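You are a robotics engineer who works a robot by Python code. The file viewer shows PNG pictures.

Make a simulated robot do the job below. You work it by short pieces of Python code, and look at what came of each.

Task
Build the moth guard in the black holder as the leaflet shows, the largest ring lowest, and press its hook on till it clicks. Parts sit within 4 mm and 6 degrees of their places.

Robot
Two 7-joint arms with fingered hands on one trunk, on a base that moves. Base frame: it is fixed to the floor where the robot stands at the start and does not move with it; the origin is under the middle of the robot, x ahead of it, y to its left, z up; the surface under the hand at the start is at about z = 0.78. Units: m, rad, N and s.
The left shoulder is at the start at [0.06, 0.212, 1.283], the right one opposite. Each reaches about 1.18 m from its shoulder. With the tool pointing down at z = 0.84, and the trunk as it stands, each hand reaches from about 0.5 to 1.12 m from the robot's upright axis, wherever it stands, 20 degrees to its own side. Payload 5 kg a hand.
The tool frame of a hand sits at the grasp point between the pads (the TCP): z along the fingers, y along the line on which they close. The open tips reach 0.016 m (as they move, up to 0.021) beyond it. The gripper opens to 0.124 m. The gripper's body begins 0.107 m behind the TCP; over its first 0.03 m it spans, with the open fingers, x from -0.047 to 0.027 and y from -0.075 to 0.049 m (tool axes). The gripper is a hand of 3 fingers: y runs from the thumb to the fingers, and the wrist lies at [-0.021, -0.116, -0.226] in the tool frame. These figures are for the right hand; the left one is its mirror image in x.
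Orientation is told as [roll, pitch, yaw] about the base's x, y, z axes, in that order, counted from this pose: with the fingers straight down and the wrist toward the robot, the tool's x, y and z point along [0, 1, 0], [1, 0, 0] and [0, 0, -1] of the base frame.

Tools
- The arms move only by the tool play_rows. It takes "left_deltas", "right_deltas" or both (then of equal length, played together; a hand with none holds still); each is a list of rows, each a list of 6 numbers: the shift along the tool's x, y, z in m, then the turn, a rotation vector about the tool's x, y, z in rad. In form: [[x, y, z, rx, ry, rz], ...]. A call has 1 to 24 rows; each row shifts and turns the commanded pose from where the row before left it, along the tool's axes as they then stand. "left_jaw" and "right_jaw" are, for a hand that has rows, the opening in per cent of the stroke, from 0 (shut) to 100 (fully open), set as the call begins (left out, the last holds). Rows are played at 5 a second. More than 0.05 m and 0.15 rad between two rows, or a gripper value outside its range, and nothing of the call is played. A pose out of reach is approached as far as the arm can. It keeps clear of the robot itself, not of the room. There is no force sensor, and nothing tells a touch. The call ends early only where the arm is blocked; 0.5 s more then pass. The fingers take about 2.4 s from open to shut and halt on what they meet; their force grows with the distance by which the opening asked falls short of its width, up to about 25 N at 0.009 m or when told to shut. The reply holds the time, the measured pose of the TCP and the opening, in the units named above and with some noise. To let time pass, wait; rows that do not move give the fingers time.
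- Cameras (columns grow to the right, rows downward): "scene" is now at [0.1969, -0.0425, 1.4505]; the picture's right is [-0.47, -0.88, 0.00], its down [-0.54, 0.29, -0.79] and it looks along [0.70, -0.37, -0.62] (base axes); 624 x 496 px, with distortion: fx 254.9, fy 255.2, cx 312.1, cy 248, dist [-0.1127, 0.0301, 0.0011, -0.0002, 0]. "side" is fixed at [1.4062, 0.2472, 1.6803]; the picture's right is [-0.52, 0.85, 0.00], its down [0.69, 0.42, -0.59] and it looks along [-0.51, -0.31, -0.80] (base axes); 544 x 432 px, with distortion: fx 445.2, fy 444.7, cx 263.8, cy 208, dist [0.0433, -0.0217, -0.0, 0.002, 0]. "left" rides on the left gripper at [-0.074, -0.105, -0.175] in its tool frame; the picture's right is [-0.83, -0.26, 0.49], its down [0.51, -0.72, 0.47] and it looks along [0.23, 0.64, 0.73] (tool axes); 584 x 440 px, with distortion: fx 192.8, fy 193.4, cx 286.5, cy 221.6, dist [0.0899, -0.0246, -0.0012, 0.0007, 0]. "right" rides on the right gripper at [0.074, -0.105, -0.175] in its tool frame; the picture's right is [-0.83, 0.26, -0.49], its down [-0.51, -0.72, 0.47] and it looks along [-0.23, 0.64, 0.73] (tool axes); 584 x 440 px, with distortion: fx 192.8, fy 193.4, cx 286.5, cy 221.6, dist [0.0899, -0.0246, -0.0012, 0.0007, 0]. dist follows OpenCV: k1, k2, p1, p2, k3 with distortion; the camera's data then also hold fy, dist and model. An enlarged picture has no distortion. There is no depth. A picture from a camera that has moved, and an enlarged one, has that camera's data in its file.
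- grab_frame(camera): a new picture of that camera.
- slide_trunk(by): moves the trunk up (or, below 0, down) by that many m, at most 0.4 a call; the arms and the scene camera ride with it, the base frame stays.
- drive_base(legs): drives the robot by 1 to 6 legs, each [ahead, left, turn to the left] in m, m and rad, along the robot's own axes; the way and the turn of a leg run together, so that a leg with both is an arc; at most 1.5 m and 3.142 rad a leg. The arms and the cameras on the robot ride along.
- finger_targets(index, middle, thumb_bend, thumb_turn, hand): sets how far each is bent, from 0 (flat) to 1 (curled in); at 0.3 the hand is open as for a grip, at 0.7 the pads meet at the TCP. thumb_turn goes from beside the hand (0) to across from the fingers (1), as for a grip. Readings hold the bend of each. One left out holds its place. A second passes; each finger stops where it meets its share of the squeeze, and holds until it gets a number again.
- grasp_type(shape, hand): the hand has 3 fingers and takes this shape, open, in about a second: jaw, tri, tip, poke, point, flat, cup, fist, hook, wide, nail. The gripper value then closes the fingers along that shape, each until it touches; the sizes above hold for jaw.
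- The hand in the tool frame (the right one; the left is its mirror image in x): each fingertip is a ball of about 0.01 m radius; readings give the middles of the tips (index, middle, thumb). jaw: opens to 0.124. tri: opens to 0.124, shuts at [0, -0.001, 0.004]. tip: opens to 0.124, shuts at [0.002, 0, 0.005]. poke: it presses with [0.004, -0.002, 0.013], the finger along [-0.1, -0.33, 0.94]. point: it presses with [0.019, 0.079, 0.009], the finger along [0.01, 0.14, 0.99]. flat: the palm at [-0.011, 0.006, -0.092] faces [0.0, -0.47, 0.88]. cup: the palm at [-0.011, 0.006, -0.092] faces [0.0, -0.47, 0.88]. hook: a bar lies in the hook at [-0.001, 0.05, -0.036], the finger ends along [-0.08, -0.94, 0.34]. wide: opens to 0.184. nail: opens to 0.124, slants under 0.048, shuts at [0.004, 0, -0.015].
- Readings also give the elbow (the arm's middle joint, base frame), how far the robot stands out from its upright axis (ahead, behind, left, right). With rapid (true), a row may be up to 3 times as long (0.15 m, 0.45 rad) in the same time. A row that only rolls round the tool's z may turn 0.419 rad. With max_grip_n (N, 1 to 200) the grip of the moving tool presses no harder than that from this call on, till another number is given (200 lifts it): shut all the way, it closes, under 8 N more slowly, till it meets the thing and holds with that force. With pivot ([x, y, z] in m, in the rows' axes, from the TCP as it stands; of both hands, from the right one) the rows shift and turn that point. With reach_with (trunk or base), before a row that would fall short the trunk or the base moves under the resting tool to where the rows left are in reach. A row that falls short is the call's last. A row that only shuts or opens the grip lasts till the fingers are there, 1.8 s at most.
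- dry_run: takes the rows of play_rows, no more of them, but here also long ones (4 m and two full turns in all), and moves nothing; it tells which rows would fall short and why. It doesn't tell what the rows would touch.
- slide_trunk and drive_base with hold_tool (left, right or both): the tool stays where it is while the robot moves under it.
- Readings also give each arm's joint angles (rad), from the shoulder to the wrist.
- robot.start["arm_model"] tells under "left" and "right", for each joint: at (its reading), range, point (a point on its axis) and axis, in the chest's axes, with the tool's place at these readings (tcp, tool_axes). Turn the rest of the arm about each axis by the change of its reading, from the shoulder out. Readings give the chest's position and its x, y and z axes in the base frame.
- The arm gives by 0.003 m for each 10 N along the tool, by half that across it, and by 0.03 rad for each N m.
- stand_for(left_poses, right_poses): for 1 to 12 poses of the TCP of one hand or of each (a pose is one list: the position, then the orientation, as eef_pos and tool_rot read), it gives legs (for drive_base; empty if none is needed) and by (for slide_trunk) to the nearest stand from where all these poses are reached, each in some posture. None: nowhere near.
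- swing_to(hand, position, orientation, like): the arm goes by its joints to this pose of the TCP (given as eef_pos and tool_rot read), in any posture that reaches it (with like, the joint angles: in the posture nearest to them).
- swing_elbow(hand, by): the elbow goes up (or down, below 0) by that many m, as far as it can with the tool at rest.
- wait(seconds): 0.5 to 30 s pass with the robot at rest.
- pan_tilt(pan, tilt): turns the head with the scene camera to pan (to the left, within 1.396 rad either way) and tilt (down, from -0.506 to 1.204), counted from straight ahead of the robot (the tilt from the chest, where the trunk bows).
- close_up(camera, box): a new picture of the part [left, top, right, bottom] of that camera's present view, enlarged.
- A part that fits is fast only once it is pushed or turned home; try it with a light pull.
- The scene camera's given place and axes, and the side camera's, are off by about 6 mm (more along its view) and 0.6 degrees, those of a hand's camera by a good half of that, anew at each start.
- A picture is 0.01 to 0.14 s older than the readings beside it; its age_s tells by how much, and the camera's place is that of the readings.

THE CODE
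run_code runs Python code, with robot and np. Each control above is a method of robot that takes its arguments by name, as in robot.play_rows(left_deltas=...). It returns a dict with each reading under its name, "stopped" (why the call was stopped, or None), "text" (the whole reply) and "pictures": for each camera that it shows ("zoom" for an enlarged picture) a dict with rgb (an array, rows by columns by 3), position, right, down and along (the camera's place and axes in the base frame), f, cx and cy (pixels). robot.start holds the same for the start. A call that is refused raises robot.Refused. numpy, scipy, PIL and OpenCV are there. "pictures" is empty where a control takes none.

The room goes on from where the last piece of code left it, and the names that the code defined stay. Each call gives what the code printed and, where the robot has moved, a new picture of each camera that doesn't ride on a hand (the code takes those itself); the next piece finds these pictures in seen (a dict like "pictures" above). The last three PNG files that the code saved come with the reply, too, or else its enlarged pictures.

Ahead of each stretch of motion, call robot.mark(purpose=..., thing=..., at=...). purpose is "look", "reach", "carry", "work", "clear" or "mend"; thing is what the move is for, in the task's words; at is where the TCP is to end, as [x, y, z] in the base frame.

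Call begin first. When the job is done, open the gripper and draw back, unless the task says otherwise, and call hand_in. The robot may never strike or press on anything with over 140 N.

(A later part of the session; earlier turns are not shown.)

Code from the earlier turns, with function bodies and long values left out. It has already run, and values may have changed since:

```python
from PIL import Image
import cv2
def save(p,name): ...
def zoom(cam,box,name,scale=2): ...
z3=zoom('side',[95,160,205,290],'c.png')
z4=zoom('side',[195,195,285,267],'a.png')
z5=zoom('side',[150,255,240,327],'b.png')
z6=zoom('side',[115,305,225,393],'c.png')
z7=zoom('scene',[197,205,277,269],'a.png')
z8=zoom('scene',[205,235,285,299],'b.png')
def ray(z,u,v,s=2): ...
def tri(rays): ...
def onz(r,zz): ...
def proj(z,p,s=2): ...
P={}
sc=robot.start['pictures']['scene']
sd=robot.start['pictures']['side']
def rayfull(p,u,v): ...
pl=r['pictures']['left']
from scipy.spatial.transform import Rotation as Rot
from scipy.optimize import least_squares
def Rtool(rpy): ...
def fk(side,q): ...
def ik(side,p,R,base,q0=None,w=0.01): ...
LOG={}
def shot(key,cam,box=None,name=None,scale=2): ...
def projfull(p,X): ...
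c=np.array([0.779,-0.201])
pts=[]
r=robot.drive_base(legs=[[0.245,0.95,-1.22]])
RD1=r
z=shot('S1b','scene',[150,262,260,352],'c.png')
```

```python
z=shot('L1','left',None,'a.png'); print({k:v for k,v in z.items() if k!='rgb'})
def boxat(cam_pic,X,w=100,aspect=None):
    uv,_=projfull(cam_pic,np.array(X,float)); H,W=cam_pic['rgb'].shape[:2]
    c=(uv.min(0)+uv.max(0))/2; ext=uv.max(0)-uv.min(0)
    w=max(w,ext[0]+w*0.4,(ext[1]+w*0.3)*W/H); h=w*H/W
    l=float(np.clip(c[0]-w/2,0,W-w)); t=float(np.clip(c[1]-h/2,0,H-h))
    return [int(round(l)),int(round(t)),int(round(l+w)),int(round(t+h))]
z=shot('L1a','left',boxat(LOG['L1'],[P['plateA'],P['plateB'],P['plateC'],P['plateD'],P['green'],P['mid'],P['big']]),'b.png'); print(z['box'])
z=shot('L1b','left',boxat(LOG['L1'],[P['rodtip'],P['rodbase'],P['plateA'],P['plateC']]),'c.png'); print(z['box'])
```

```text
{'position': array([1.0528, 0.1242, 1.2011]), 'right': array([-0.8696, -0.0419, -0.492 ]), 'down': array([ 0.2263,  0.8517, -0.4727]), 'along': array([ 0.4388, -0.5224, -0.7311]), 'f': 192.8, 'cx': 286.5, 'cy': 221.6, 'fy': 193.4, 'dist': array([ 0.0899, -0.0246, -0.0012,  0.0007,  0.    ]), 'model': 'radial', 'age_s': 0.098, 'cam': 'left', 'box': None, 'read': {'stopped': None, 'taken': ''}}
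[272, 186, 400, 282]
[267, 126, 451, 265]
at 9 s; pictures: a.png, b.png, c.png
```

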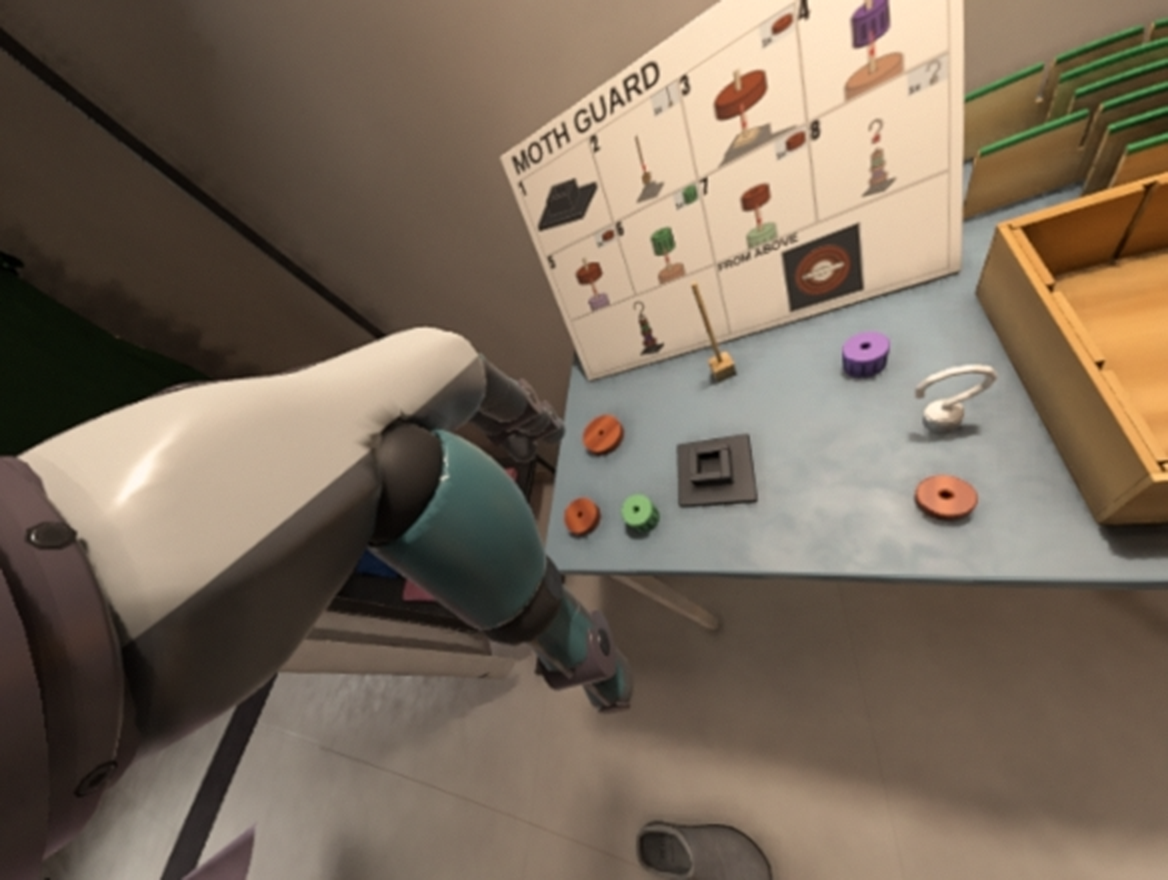

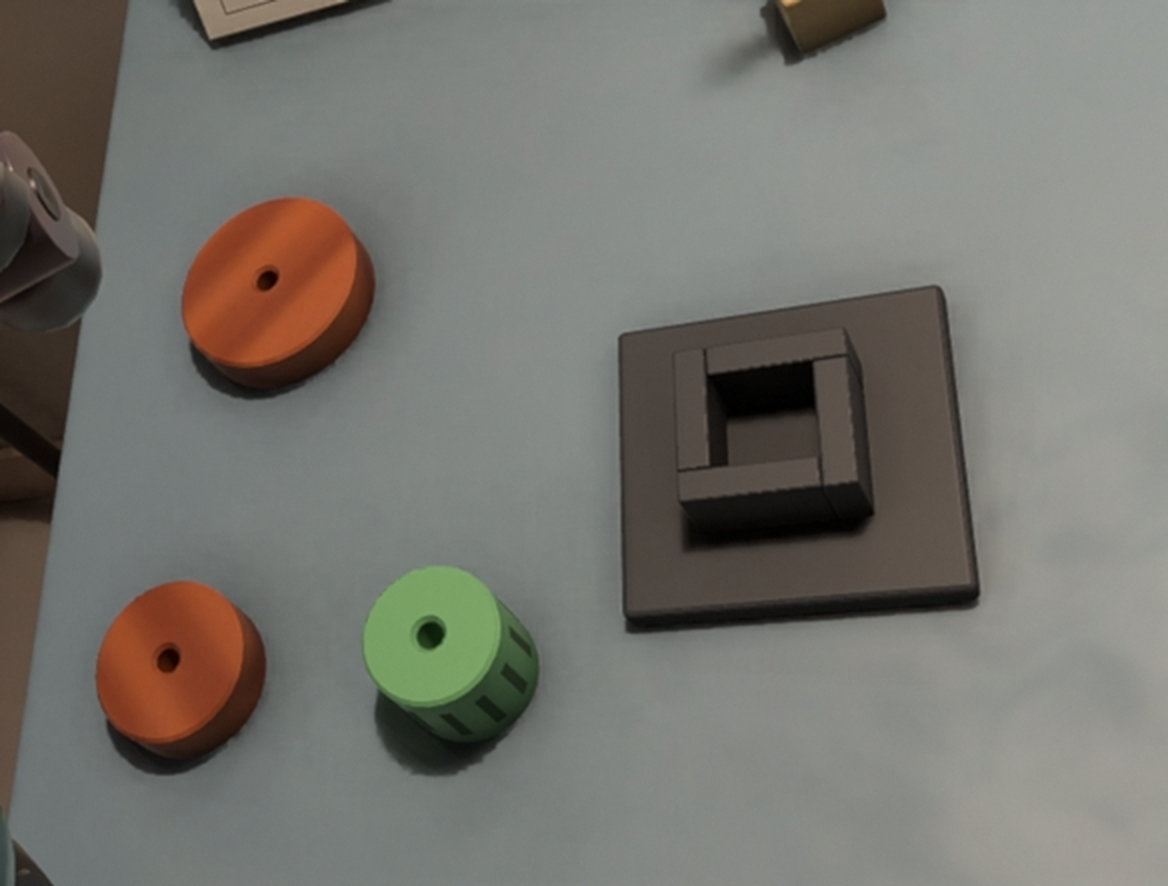

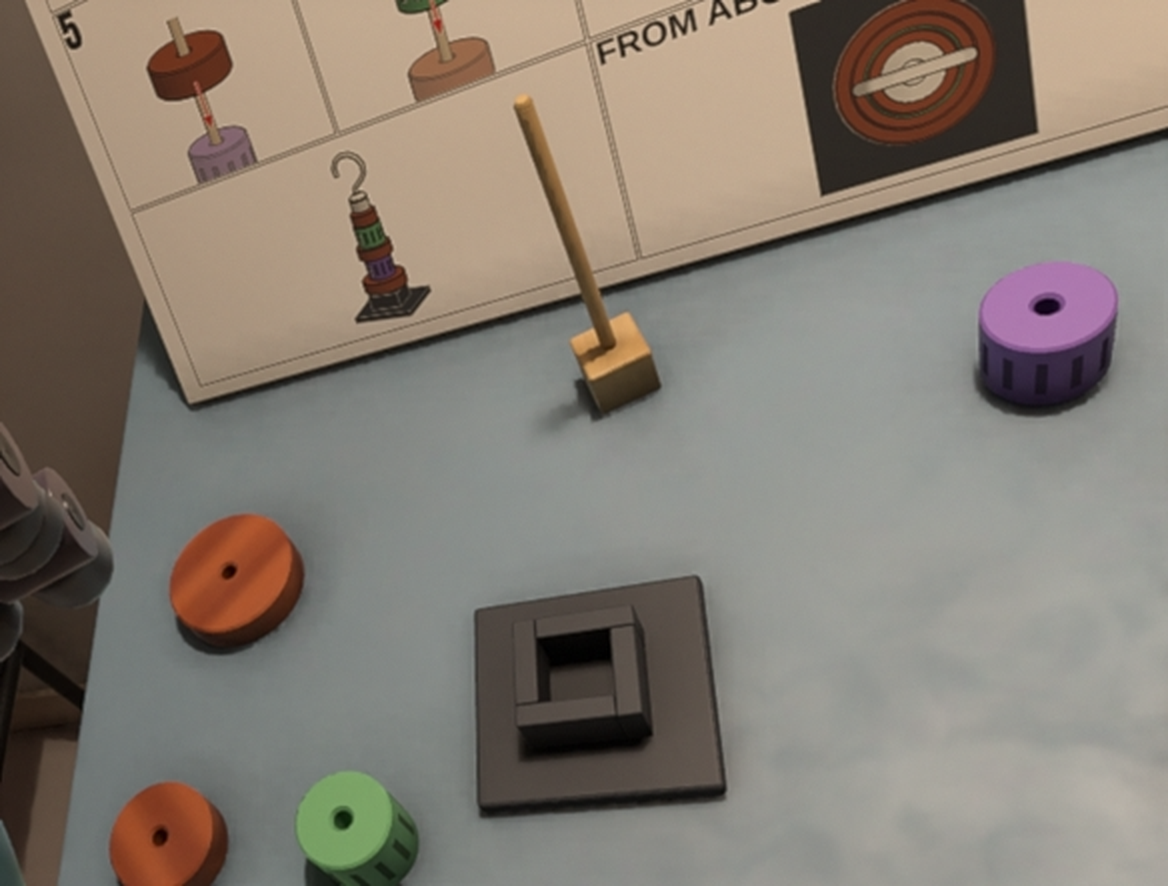

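```python
z=shot('L1c','left',[405,160,551,270],'a.png')
z=shot('L1d','left',[315,130,412,203],'b.png')
z=shot('L1e','left',[310,200,407,273],'c.png')
```

```text
at 9 s; pictures: a.png, b.png, c.png
```

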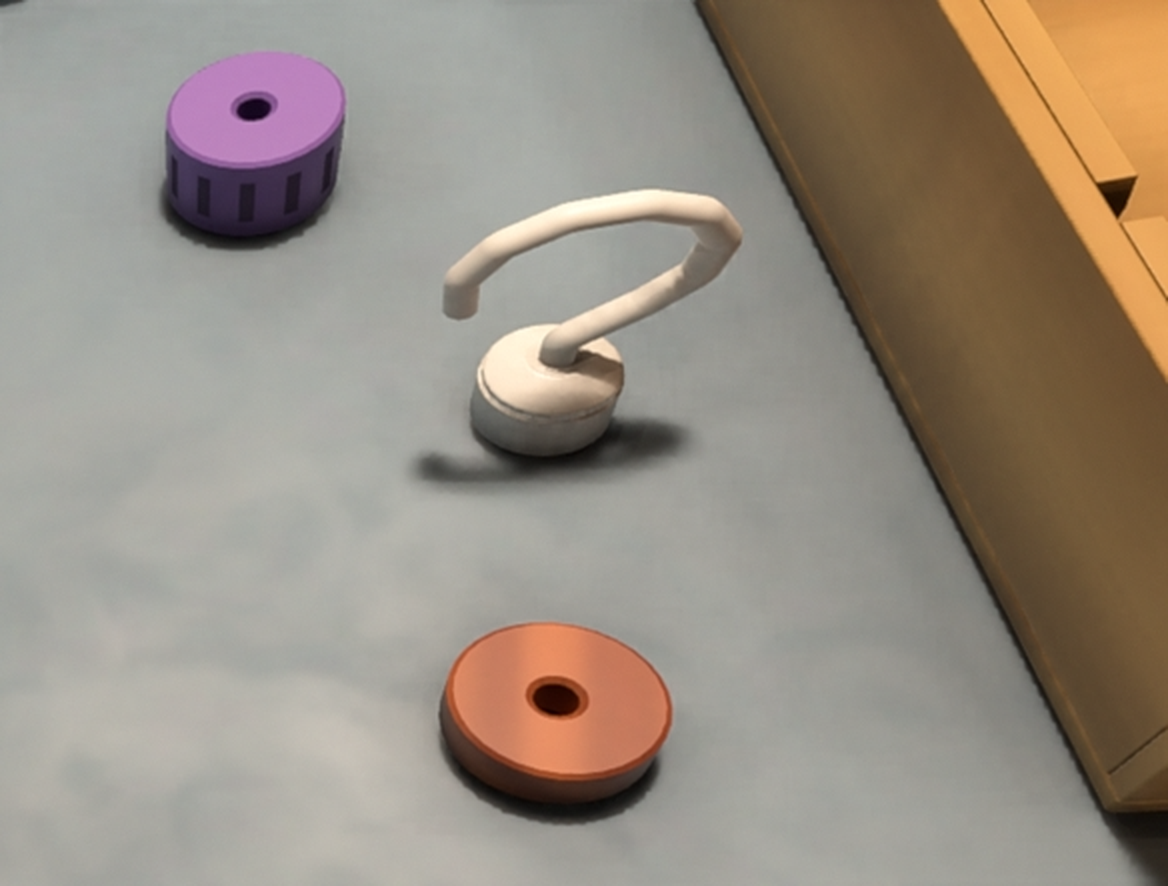

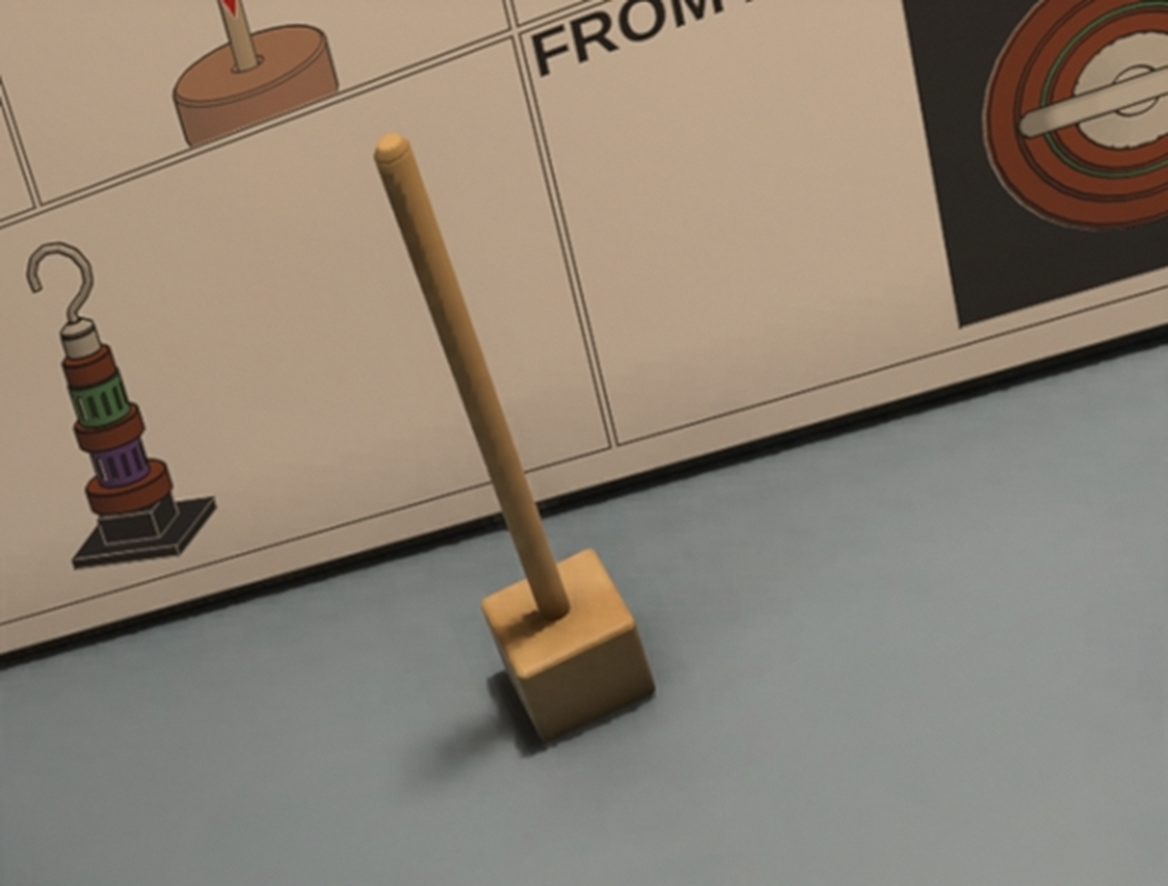

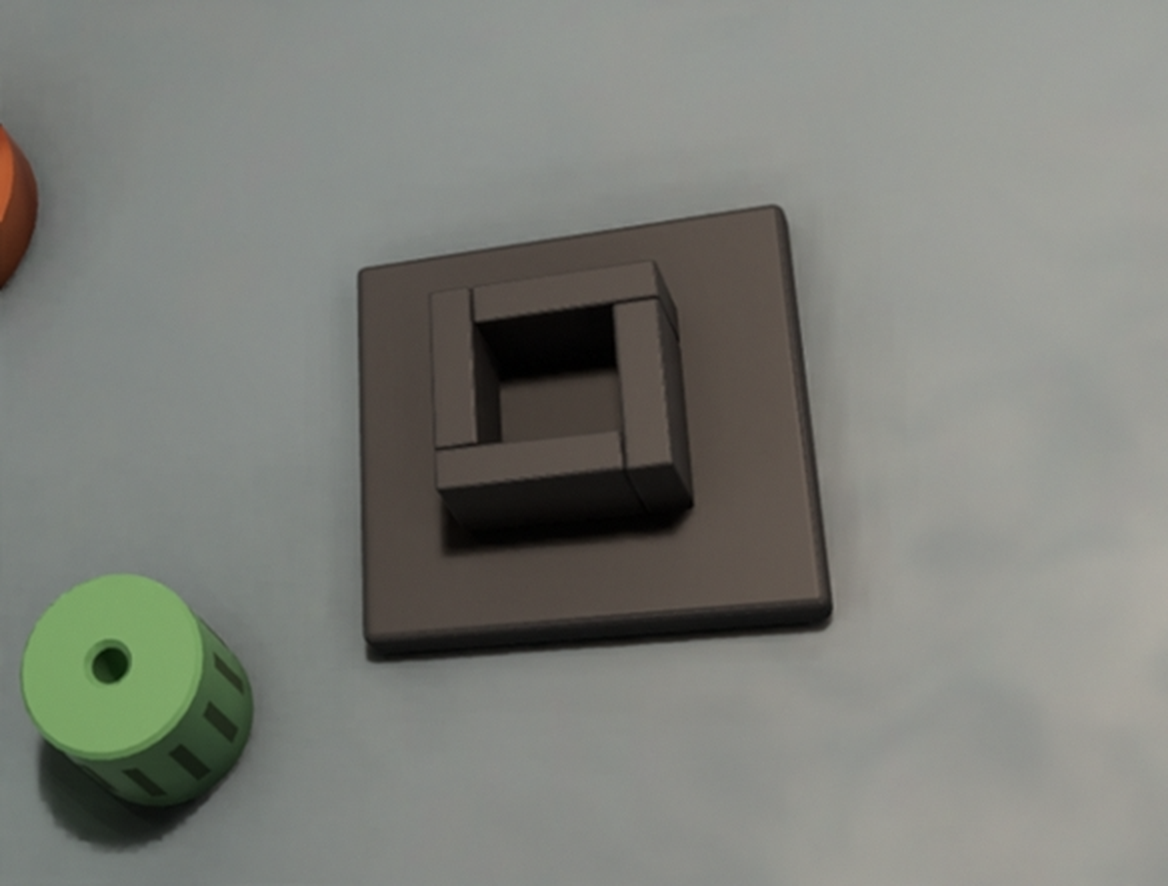

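```python
for k,zz,c in [('z3',z3,'side'),('z4',z4,'side'),('z5',z5,'side'),('z6',z6,'side'),('z7',z7,'scene'),('z8',z8,'scene')]:
    LOG[k]=dict(zz,cam=c)
OBS=[]
def add(key,**kw):
    for n,uv in kw.items(): OBS.append((key,n,np.array(uv[:2],float),uv[2] if len(uv)>2 else 1.0))
add('z6',big=(189,229),mid=(537,644),green=(817,302))
add('z4',purple=(218,316),small=(910,669))
add('z3',rodtip=(572,433,2),rodbase=(641,633,2),TL=(589,273),TR=(717,152),BR=(810,292),BL=(689,416),purple=(963,409))
add('z5',wallA=(656,316),wallB=(824,433),wallC=(683,602),wallD=(509,482))
add('z7',big=(629,350),mid=(233,397),green=(231,508),purple=(931,866),rodtip=(883,203,2),rodbase=(942,566,2),wallA=(525,657),wallB=(374,689),wallC=(359,608),wallD=(505,578))
add('z8',small=(208,654,2),purple=(806,402),TL=(1186,43),BL=(1085,245),BR=(1159,393))
add('L0a',big=(664,224),mid=(230,471),green=(316,548),wallA=(771,546),wallB=(589,637),wallC=(527,584),wallD=(688,482))
add('L0b',purple=(819,280),small=(198,750))
add('L0c',rodtip=(538,105,3),rodbase=(518,678,2),BL=(985,671))
add('S1a',big=(494,302),mid=(185,664),green=(468,640),wallA=(963,412),wallB=(909,536),wallC=(758,542))
add('S1b',purple=(877,381),small=(836,842),rodtip=(375,54,2),rodbase=(497,326,2),TL=(775,29),TR=(975,21),BR=(989,212),BL=(790,220))
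add('L1a',big=(267,277),mid=(168,657),green=(430,631))
add('L1b',BR=(1038,132),TL=(790,13))
add('L1c',purple=(254,106),small=(557,696))
add('L1d',rodtip=(392,147,2),rodbase=(555,608,2),BL=(959,327))
add('L1e',wallA=(654,262),wallB=(671,462),wallC=(438,489),wallD=(431,294),green=(108,661))
def camR(z):
    M=np.array([z['right'],z['down'],z['along']],float).T
    U,_,V=np.linalg.svd(M); return U@V
def stopid(z): return (z['cam'],)+tuple(np.round(z['position'],4))+tuple(np.round(z['along'],4))
CAL={c:np.zeros(6) for c in('side','scene','left','right')}; STP={}
def campose(z,cal=None,stp=None):
    cal=CAL if cal is None else cal; stp=STP if stp is None else stp
    R=camR(z); d=cal[z['cam']]+stp.get(stopid(z),0)
    return np.array(z['position'])+R@d[:3], R@Rot.from_rotvec(d[3:]).as_matrix()
def cproj(z,X,cal=None,stp=None,s=2):
    o,R=campose(z,cal,stp); c=(np.atleast_2d(X)-o)@R
    uv=np.c_[z['cx']+z['f']*c[:,0]/c[:,2],z['cy']+z['f']*c[:,1]/c[:,2]]
    return (uv+.5)*s-.5
def cray(key,u,v,s=2):
    z=LOG[key]; o,R=campose(z); u=(u+.5)/s-.5; v=(v+.5)/s-.5
    d=R@np.array([(u-z['cx'])/z['f'],(v-z['cy'])/z['f'],1]); return o,d/np.linalg.norm(d)
PT={}
def bundle(extra=None,verbose=True):
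    names=sorted({o[1] for o in OBS}); cams=['side','scene','left']
    stops=sorted({stopid(LOG[o[0]]) for o in OBS if LOG[o[0]]['cam']!='side'})
    for n in names:
        if n not in PT: PT[n]=tri([cray(o[0],*o[2]) for o in OBS if o[1]==n])[0]
    x0=np.r_[np.concatenate([CAL[c] for c in cams]),np.concatenate([STP.get(s,np.zeros(6)) for s in stops]),np.concatenate([PT[n] for n in names])]
    def un(x):
        cal={c:x[6*i:6*i+6] for i,c in enumerate(cams)}; k=18
        stp={s:x[k+6*i:k+6*i+6] for i,s in enumerate(stops)}; k+=6*len(stops)
        return cal,stp,{n:x[k+3*i:k+3*i+3] for i,n in enumerate(names)}
    keys=sorted({o[0] for o in OBS}); grp={k:[o for o in OBS if o[0]==k] for k in keys}
    def f(x):
        cal,stp,pt=un(x); r=[]
        for k in keys:
            g=grp[k]; r.append(((cproj(LOG[k],np.array([pt[o[1]] for o in g]),cal,stp)-np.array([o[2] for o in g]))/np.array([[o[3]] for o in g])).ravel())
        for c in cams:
            m=0.55 if c=='left' else 1
            r.append(cal[c]/(m*np.array([.006,.006,.01,.0105,.0105,.0105])))
        for s in stops: r.append(stp[s]/np.array([.0005]*3+[.001]*3))
        r.append([(pt['wall'+a][2]-pt['wallA'][2])/.0001 for a in 'BCD'])
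        r.append([(pt['big'][2]-pt[a][2])/.0002 for a in('mid','small')]+[(pt['green'][2]-pt['purple'][2])/.0002])
        r.append((pt['rodtip'][:2]-pt['rodbase'][:2])/.0003)
        if extra: r.append(extra(pt))
        return np.concatenate(r)
    s=least_squares(f,x0,x_scale=1e-3,loss='soft_l1',f_scale=2)
    cal,stp,pt=un(s.x); CAL.update(cal); STP.update(stp); PT.update(pt)
    cov=np.linalg.inv(s.jac.T@s.jac); sig=un(np.sqrt(np.diag(cov)))
    if verbose:
        print('cost',s.cost,len(s.fun))
        for c in cams: print(c,cal[c],sig[0][c])
        for k in stops: print(k[0],(stp[k]*1000).round(2))
        for n in names: print(n,pt[n],sig[2][n])
        for o in OBS:
            e=cproj(LOG[o[0]],pt[o[1]])[0]-o[2]
            if np.abs(e).max()>2*o[3]: print('res',o[0],o[1],e.round(1))
bundle()
```

```text
cost 84.29052525987046 194
side [-0.0079 -0.0033 -0.0032 -0.0048  0.0003  0.0028] [0.0036 0.0034 0.006  0.0024 0.003  0.0034]
scene [-0.0054 -0.0032 -0.0116 -0.0052 -0.0128 -0.0105] [0.0027 0.0031 0.0045 0.0014 0.0033 0.0027]
left [ 0.0022  0.001   0.0029 -0.0041 -0.0037  0.0015] [0.0025 0.0026 0.003  0.0022 0.0022 0.003 ]
left [-0.29 -0.16  0.13  0.28 -0.37 -0.28]
left [ 0.35  0.19 -0.11 -0.4   0.27  0.33]
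scene [ 0.26  0.14 -0.1  -0.12  0.57 -0.46]
scene [-0.3  -0.16  0.07  0.07 -0.68  0.37]
BL [ 1.0026 -0.2691  0.7914] [0.0016 0.0012 0.0043]
BR [ 0.9342 -0.2647  0.792 ] [0.0013 0.0011 0.0043]
TL [ 0.9999 -0.3027  0.851 ] [0.0016 0.0013 0.0041]
TR [ 0.932  -0.2988  0.8506] [0.0013 0.0013 0.0041]
big [ 1.2532 -0.1698  0.7922] [0.003  0.002  0.0043]
green [ 1.2013 -0.0437  0.8062] [0.0028 0.002  0.0042]
mid [ 1.2827 -0.0545  0.7922] [0.0032 0.0022 0.0043]
purple [ 0.9561 -0.1779  0.8064] [0.0013 0.001  0.0042]
rodbase [ 1.086  -0.221   0.8012] [0.002  0.0014 0.0043]
rodtip [ 1.0859 -0.221   0.9233] [0.002  0.0014 0.0039]
small [ 0.9475 -0.0232  0.7922] [0.0014 0.0014 0.0042]
wallA [ 1.0952 -0.104   0.8037] [0.0021 0.0015 0.0042]
wallB [ 1.0986 -0.0644  0.8038] [0.0021 0.0016 0.0042]
wallC [ 1.138  -0.0674  0.8037] [0.0024 0.0017 0.0042]
wallD [ 1.135  -0.1073  0.8036] [0.0023 0.0016 0.0042]
res L0a wallB [11.9 14. ]
res S1a wallB [-3.3 -0.7]
at 9 s; pictures: none, as the robot has not moved
```

```python
OBS[:]=[o for o in OBS if not(o[0]=='L0a' and o[1]=='wallB')]
def toolpose(r,side='left'): return np.array(r[side+'_eef_pos']),Rtool(r[side+'_tool_rot'])
def sph(z,c,rad,n=60):
    o,R=campose(z); d=c-o; D=np.linalg.norm(d); d/=D
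    a=np.cross(d,[0,0,1.]); a/=np.linalg.norm(a); b=np.cross(d,a); t=np.linspace(0,2*np.pi,n)
    rr=rad*np.sqrt(1-(rad/D)**2)
    return c-d*rad**2/D+rr*(np.outer(np.cos(t),a)+np.outer(np.sin(t),b))
def circ(c,rad,ax=(0,0,1),n=60):
    ax=np.array(ax,float); a=np.cross(ax,[1,0,0]); a/=np.linalg.norm(a); b=np.cross(ax,a); t=np.linspace(0,2*np.pi,n)
    return np.array(c)+rad*(np.outer(np.cos(t),a)+np.outer(np.sin(t),b))
def overlay(key,curves,name,s=2,col=(0,255,255),gamma=1,dots=False):
    z=LOG[key]; im=np.array(z['rgb']).astype(np.uint8)
    if gamma!=1: im=(255*(im/255.)**gamma).astype(np.uint8)
    im=cv2.resize(im,None,fx=s,fy=s,interpolation=cv2.INTER_CUBIC)
    for c in curves:
        uv=cproj(z,np.array(c),s=s)
        if len(uv)==1: cv2.drawMarker(im,tuple(np.round(uv[0]).astype(int).tolist()),(255,0,0),cv2.MARKER_CROSS,12,1)
        elif dots:
            for q in uv: cv2.circle(im,tuple(np.round(q*16).astype(int).tolist()),16,col,-1,cv2.LINE_AA,4)
        else: cv2.polylines(im,[np.round(uv*16).astype(np.int32)],False,col,1,cv2.LINE_AA,4)
    if name: Image.fromarray(im).save(name)
    return im
p,R=toolpose(RD1); tips=[p+R@np.array(t) for t in RD1['left_fingertips']]
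shot('L1t','left',boxat(LOG['L1'],tips,60)); shot('S1t','scene',boxat(seen['scene'],tips,60)); shot('D1t','side',boxat(seen['side'],tips,60))
for k,n in(('L1t','a.png'),('S1t','b.png'),('D1t','c.png')): overlay(k,[sph(LOG[k],t,.01) for t in tips],n,gamma=.7,dots=True)
```

```text
at 9 s; pictures: a.png, b.png, c.png
```

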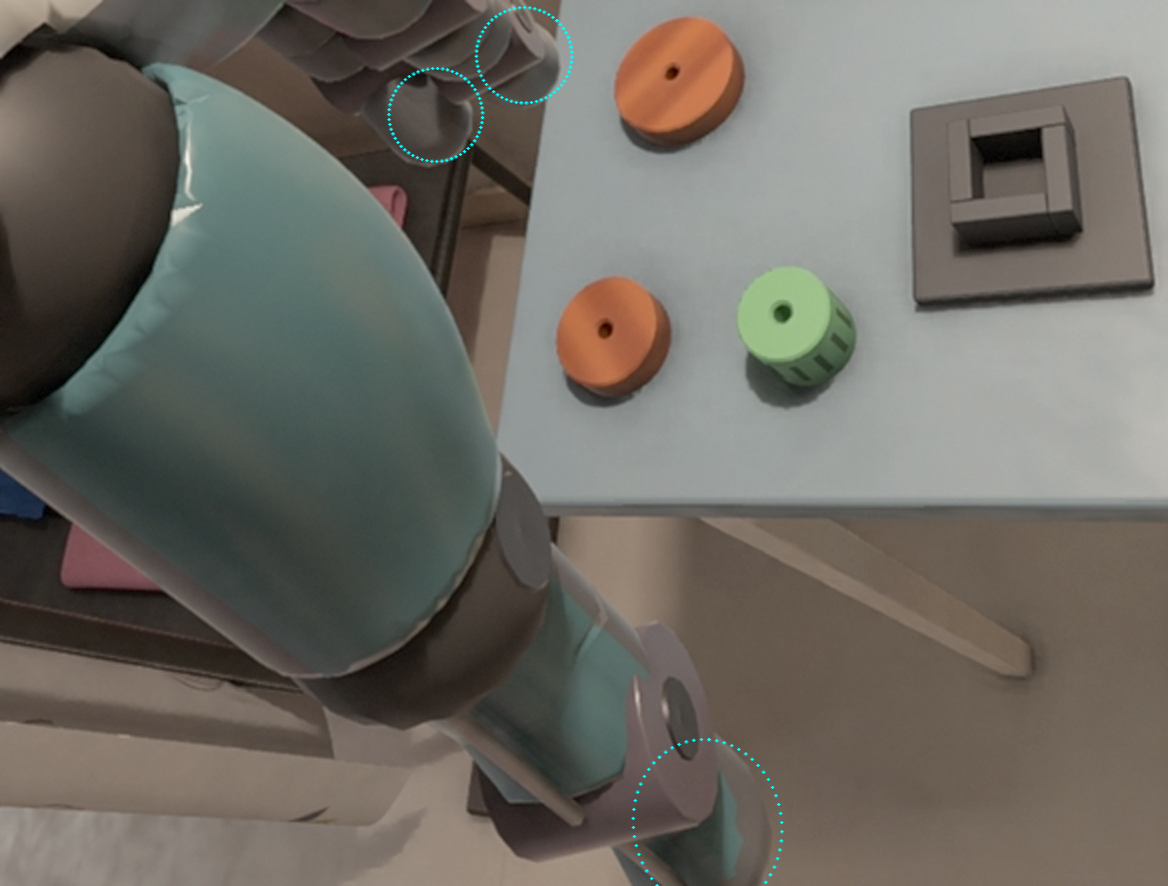

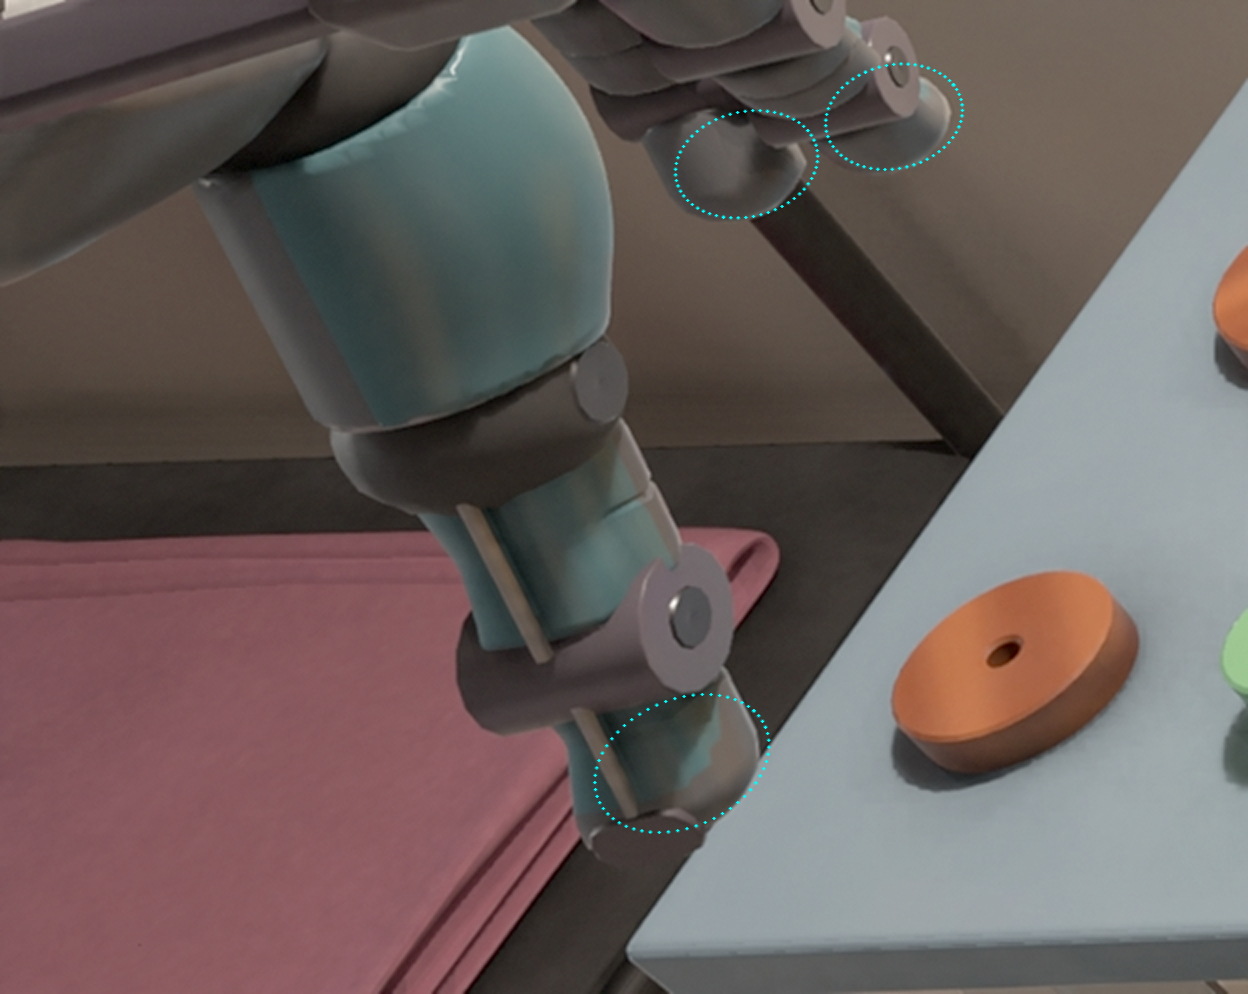

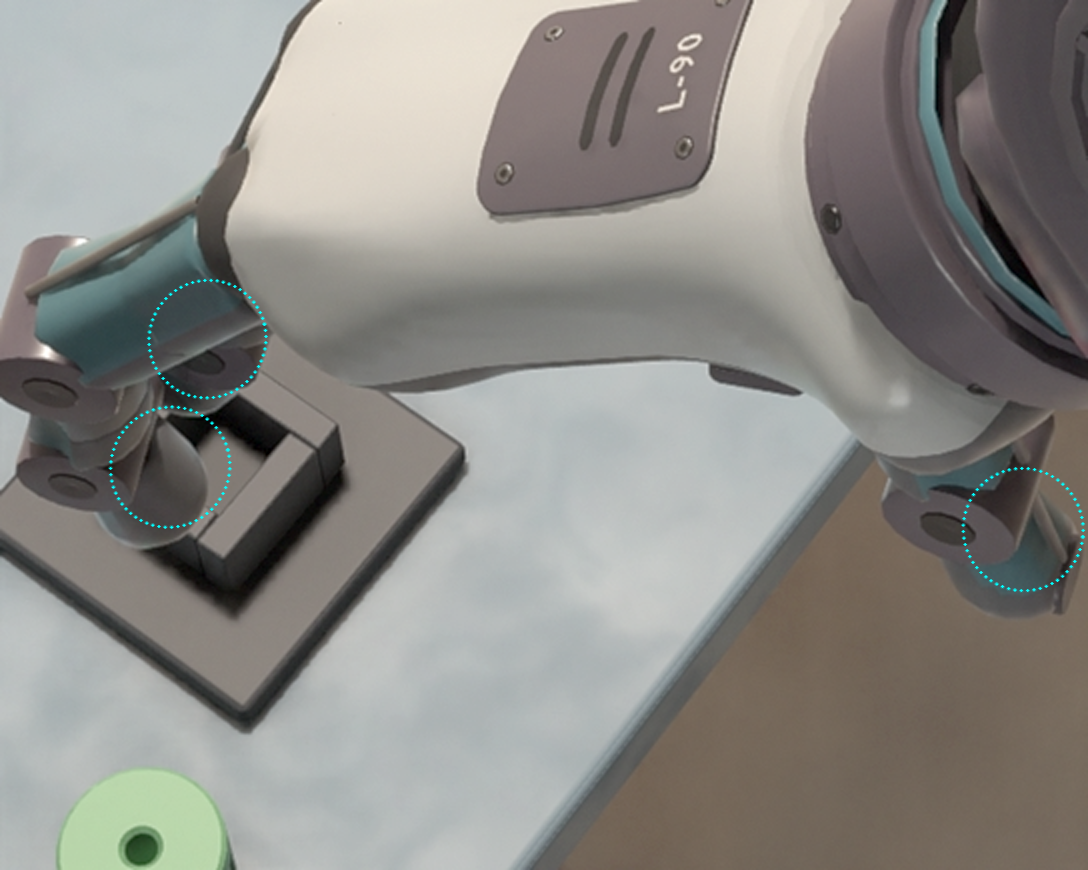

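```python
add('L1t',ti1=(512,58,4),tm1=(424,118,4),tt1=(697,835,8))
add('S1t',ti1=(882,116,4),tm1=(733,165,4),tt1=(671,765,5))
add('D1t',tm1=(147,488,4),tt1=(1005,556,5))
PRI={'ti1':(tips[0],.0007),'tm1':(tips[1],.0007),'tt1':(tips[2],.0007)}
def ex(pt): return np.concatenate([(pt[k]-v[0])/v[1] for k,v in PRI.items()])
bundle(ex)
zt=PT['wallA'][2]
print('pocket',[onz(cray('L1e',*uv),zt) for uv in[(613,306),(622,431),(478,443),(475,321)]])
print('pocket side',[onz(cray('z5',*uv),zt) for uv in[(665,370),(766,446),(672,546),(573,468)]])
zb=PT['rodbase'][2]
print('block',[onz(cray('L1d',*uv),zb) for uv in[(592,547),(636,625),(522,680),(481,601)]])
print('block bottom',tri([cray('L1d',655,690),cray('S1b',555,391),cray('z7',941,665)]),tri([cray('L1d',546,741),cray('S1b',480,408),cray('z3',668,706)]))
```

```text
cost 43.42176891401445 217
side [-0.0031 -0.0071  0.0015 -0.0061 -0.0036 -0.0006] [0.0018 0.0019 0.0017 0.0022 0.0019 0.0022]
scene [-0.0038 -0.0043 -0.0082 -0.0048 -0.016  -0.0135] [0.0017 0.0012 0.0015 0.0013 0.0021 0.0017]
left [ 0.0045 -0.0006  0.0012 -0.0068 -0.0058 -0.0015] [0.0009 0.0008 0.0011 0.0016 0.0016 0.0018]
left [-0.5  -0.18  0.09  0.35 -0.63 -0.15]
left [ 0.63  0.17 -0.08 -0.54  0.46  0.11]
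scene [ 0.19  0.12 -0.06 -0.19  0.4  -0.53]
scene [-0.21 -0.15  0.04  0.15 -0.52  0.42]
BL [ 1.0014 -0.2673  0.7943] [0.0007 0.0007 0.0011]
BR [ 0.9334 -0.2633  0.7949] [0.0007 0.0007 0.0011]
TL [ 0.9989 -0.3008  0.8536] [0.0007 0.0008 0.001 ]
TR [ 0.9314 -0.2972  0.8532] [0.0008 0.0009 0.0012]
big [ 1.25   -0.1675  0.7952] [0.0008 0.0009 0.001 ]
green [ 1.1978 -0.0424  0.8091] [0.0007 0.0007 0.001 ]
mid [ 1.2788 -0.0527  0.7952] [0.0008 0.0009 0.001 ]
purple [ 0.9547 -0.1769  0.8093] [0.0006 0.0006 0.001 ]
rodbase [ 1.0841 -0.2191  0.8041] [0.0006 0.0008 0.0011]
rodtip [ 1.084  -0.2191  0.9255] [0.0006 0.0007 0.0009]
small [ 0.9455 -0.0231  0.7952] [0.0006 0.0005 0.001 ]
ti1 [ 1.1739 -0.0175  1.0221] [0.0006 0.0006 0.0006]
tm1 [ 1.1966 -0.0093  1.021 ] [0.0006 0.0005 0.0006]
tt1 [1.1322 0.1202 1.0229] [0.0006 0.0006 0.0006]
wallA [ 1.0927 -0.1028  0.8065] [0.0006 0.0006 0.001 ]
wallB [ 1.0957 -0.0635  0.8065] [0.0006 0.0006 0.001 ]
wallC [ 1.1351 -0.0662  0.8065] [0.0006 0.0007 0.001 ]
wallD [ 1.1322 -0.106   0.8064] [0.0006 0.0007 0.001 ]
res S1a wallB [-2.3 -0.9]
pocket [array([ 1.1008, -0.0956,  0.8065]), array([ 1.1028, -0.0709,  0.8065]), array([ 1.1273, -0.0737,  0.8065]), array([ 1.1249, -0.0983,  0.8065])]
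pocket side [array([ 1.1004, -0.095 ,  0.8065]), array([ 1.1031, -0.071 ,  0.8065]), array([ 1.1273, -0.0741,  0.8065]), array([ 1.1243, -0.0977,  0.8065])]
block [array([ 1.075 , -0.2317,  0.8041]), array([ 1.0702, -0.2087,  0.8041]), array([ 1.0927, -0.2034,  0.8041]), array([ 1.0977, -0.2267,  0.8041])]
block bottom (array([ 1.0706, -0.2108,  0.7806]), [0.00025263138985936177, 0.0003220529366091471, 0.0005003767589924318]) (array([ 1.0932, -0.2064,  0.7797]), [0.00035016107174772114, 0.00028067026706384094, 0.0001600146220979998])
at 9 s; pictures: none, as the robot has not moved
```

```python
from scipy.ndimage import map_coordinates, gaussian_filter
def prep(key):
    z=LOG[key]
    if 'g' not in z: z['g']=gaussian_filter(np.array(z['rgb'],float),(0.7,0.7,0))
    return z['g']
def samp(g,uv): return np.stack([map_coordinates(g[...,c],[uv[...,1],uv[...,0]],order=1,mode='nearest') for c in range(3)],-1)
def edgepts(key,uv,w=5,step=3,test=None,ming=2.0):
    g=prep(key); H,W=g.shape[:2]
    h=cv2.convexHull(uv.astype(np.float32))[:,0].astype(float); c=h.mean(0)
    h2=np.r_[h,h[:1]]; seg=np.diff(h2,axis=0); L=np.linalg.norm(seg,axis=1); cum=np.r_[0,np.cumsum(L)]
    s=np.arange(0,cum[-1],min(step,cum[-1]/24)); i=np.clip(np.searchsorted(cum,s,'right')-1,0,len(L)-1)
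    t=seg[i]/np.maximum(L[i],1e-9)[:,None]; p=h2[i]+t*(s-cum[i])[:,None]; n=np.c_[t[:,1],-t[:,0]]
    n*=np.sign(((p-c)*n).sum(1))[:,None]
    d=np.arange(-w-.5,w+.51,.25)
    pr=sum(samp(g,p[:,None]+n[:,None]*d[None,:,None]+t[:,None]*k) for k in(-1,0,1))/3
    G=np.linalg.norm(pr[:,4:]-pr[:,:-4],axis=2); dd=d[2:-2]
    j=(G*np.exp(-.5*(dd/(w*1.0))**2)).argmax(1); ar=np.arange(len(p))
    for _ in range(4):
        j=np.clip(j,1,len(dd)-2); j=j+np.stack([G[ar,j-1],G[ar,j],G[ar,j+1]],1).argmax(1)-1
    ok=(j>0)&(j<len(dd)-1); j=np.clip(j,1,len(dd)-2)
    a,b,cc=G[ar,j-1],G[ar,j],G[ar,j+1]; off=dd[j]+.25*np.clip(.5*(a-cc)/np.minimum(a-2*b+cc,-1e-9),-1,1)
    e=p+n*off[:,None]; ok&=(b>ming)&(e[:,0]>2)&(e[:,0]<W-3)&(e[:,1]>2)&(e[:,1]<H-3)
    if test: ok&=test(samp(g,e-n*2.5),samp(g,e+n*2.5),e,n)
    return e[ok],n[ok]
def fit(x0,model,views,prior=None,ws=(6,4,2.5),show=None,sig=.5,verbose=True):
    # model(x,key)-> {name:(cloud,test)} ; or ({...}, stp)
    x=np.array(x0,float)
    def clouds(x,key):
        m=model(x,key); stp=None
        if isinstance(m,tuple): m,stp=m
        return {n:(cproj(LOG[key],c,stp=stp,s=1),t) for n,(c,t) in m.items()}
    for w in ws:
        E={k:{n:edgepts(k,uv,w,test=t) for n,(uv,t) in clouds(x,k).items()} for k in views}
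        def f(x):
            r=[]
            for k in views:
                for n,(uv,t) in clouds(x,k).items():
                    e,nn=E[k][n]
                    if len(e): r.append(((e*nn).sum(1)-(nn@uv.T).max(1))/sig)
            if prior: r.append(prior(x))
            return np.concatenate(r)
        s=least_squares(f,x,x_scale=1e-3,loss='cauchy',f_scale=1.5,diff_step=None,max_nfev=40); x=s.x
    if verbose: print('n',len(s.fun),'med res px',np.median(np.abs(s.fun))*sig)
    if show:
        ims=[]
        for k in views:
            cl=clouds(x,k); allp=np.concatenate([v[0] for v in cl.values()]); H,W=LOG[k]['rgb'].shape[:2]
            lo=np.clip(allp.min(0)-15,0,[W-40,H-40]); hi=np.clip(allp.max(0)+15,40,[W,H]); sc_=min(5,560/max(hi-lo))
            M=np.array([[sc_,0,-lo[0]*sc_],[0,sc_,-lo[1]*sc_]])
            im=cv2.warpAffine((255*(np.array(LOG[k]['rgb'])/255.)**.75).astype(np.uint8),M,(560,560),flags=cv2.INTER_CUBIC)
            for n,(uv,t) in cl.items():
                h=cv2.convexHull(uv.astype(np.float32))[:,0]
                cv2.polylines(im,[np.round((h-lo)*sc_*16).astype(np.int32)],True,(0,255,255),1,cv2.LINE_AA,4)
                for q in E[k][n][0]: cv2.circle(im,tuple(np.round((q-lo)*sc_*16).astype(int).tolist()),16,(255,0,0),-1,cv2.LINE_AA,4)
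            cv2.putText(im,k,(5,20),0,.7,(255,255,0),2); ims.append(im)
        nc=min(3,len(ims))
        while len(ims)%nc: ims.append(np.zeros_like(ims[0]))
        Image.fromarray(np.vstack([np.hstack(ims[i:i+nc]) for i in range(0,len(ims),nc)])).save(show)
    return x
_i=np.arange(150)+.5; _ph=np.arccos(1-2*_i/150); _th=np.pi*(1+5**.5)*_i
SPH=np.c_[np.cos(_th)*np.sin(_ph),np.sin(_th)*np.sin(_ph),np.cos(_ph)]
CORN=np.array([[a,b,c] for a in(-1,1) for b in(-1,1) for c in(-1,1)],float)
def rbox(h,r): return ((CORN*(np.array(h)-r))[:,None]+r*SPH[None]).reshape(-1,3)
_t=np.linspace(0,2*np.pi,72,endpoint=False); CIR=np.c_[np.cos(_t),np.sin(_t),0*_t]
def lathe(prof): return np.concatenate([CIR*r+[0,0,z] for r,z in prof])
def Rz(a): return Rot.from_euler('z',a).as_matrix()
def sq(h,z): return np.array([[h,h,z],[h,-h,z],[-h,-h,z],[-h,h,z]])
def wood(c): return (c[:,0]>1.12*c[:,1])&(c[:,1]>1.25*c[:,2])
def bluish(c): return (c[:,2]>0.93*c[:,0])&(c.mean(1)>70)
def dark(c): return (c.mean(1)<125)&(c[:,0]<1.45*c[:,2]+8)&(c[:,1]<1.1*c[:,0]+5)
t_in=lambda i,o,e,n:(np.abs(i.mean(1)-o.mean(1))>12)&dark(o)&dark(i)
t_plate=lambda i,o,e,n:dark(i)&bluish(o)&(o.mean(1)>115)
def holder(x):
    R=Rz(x[3]); c=np.array(x[:3])
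    return {'in':(sq(x[4],0)@R.T+c,t_in),'plate':((rbox([x[5],x[5],x[6]],.0015)+[0,0,-x[7]])@R.T+c,t_plate)}
HX=fit([1.1139,-.0846,.8065,np.radians(-4.3),.01225,.0395,.003,.0235],lambda x,k:holder(x),['L1e','z5','S1a','L0a','z7'],show='a.png')
print('holder',HX,np.degrees(HX[3]))
t_blk=lambda i,o,e,n:wood(i)&~wood(o)&(o.mean(1)>90)
def rodm(p,R,h,hz,rr,L,r=.0015):
    return {'blk':((rbox([h,h,hz],r)+[0,0,hz])@R.T+p,t_blk),
            'rod':(lathe([(rr,2*hz+.012),(rr,L-.002),(rr*.6,L)])@R.T+p,lambda i,o,e,n:wood(i)&(np.linalg.norm(i-o,axis=1)>25))}
LOG['z3']['cam']='side'
RX=fit([1.084,-.2191,.78,np.radians(12.2),.0117,.012,.0033,.147,.0015],lambda x,k:rodm(x[:3],Rz(x[3]),*x[4:9]),['L1d','z3','S1b','L0c','z7'],show='b.png')
print('rod',RX,np.degrees(RX[3]))
```

```text
n 1218 med res px 0.37564122189843374
holder [ 1.1142 -0.0846  0.8068 -0.0764  0.0125  0.0398  0.0064  0.0263] -4.377301514629155
n 888 med res px 0.1692457466515691
rod [ 1.0843 -0.2191  0.779   0.2163  0.0118  0.0123  0.0029  0.1482  0.0012] 12.393937508641722
at 9 s; pictures: a.png, b.png
```

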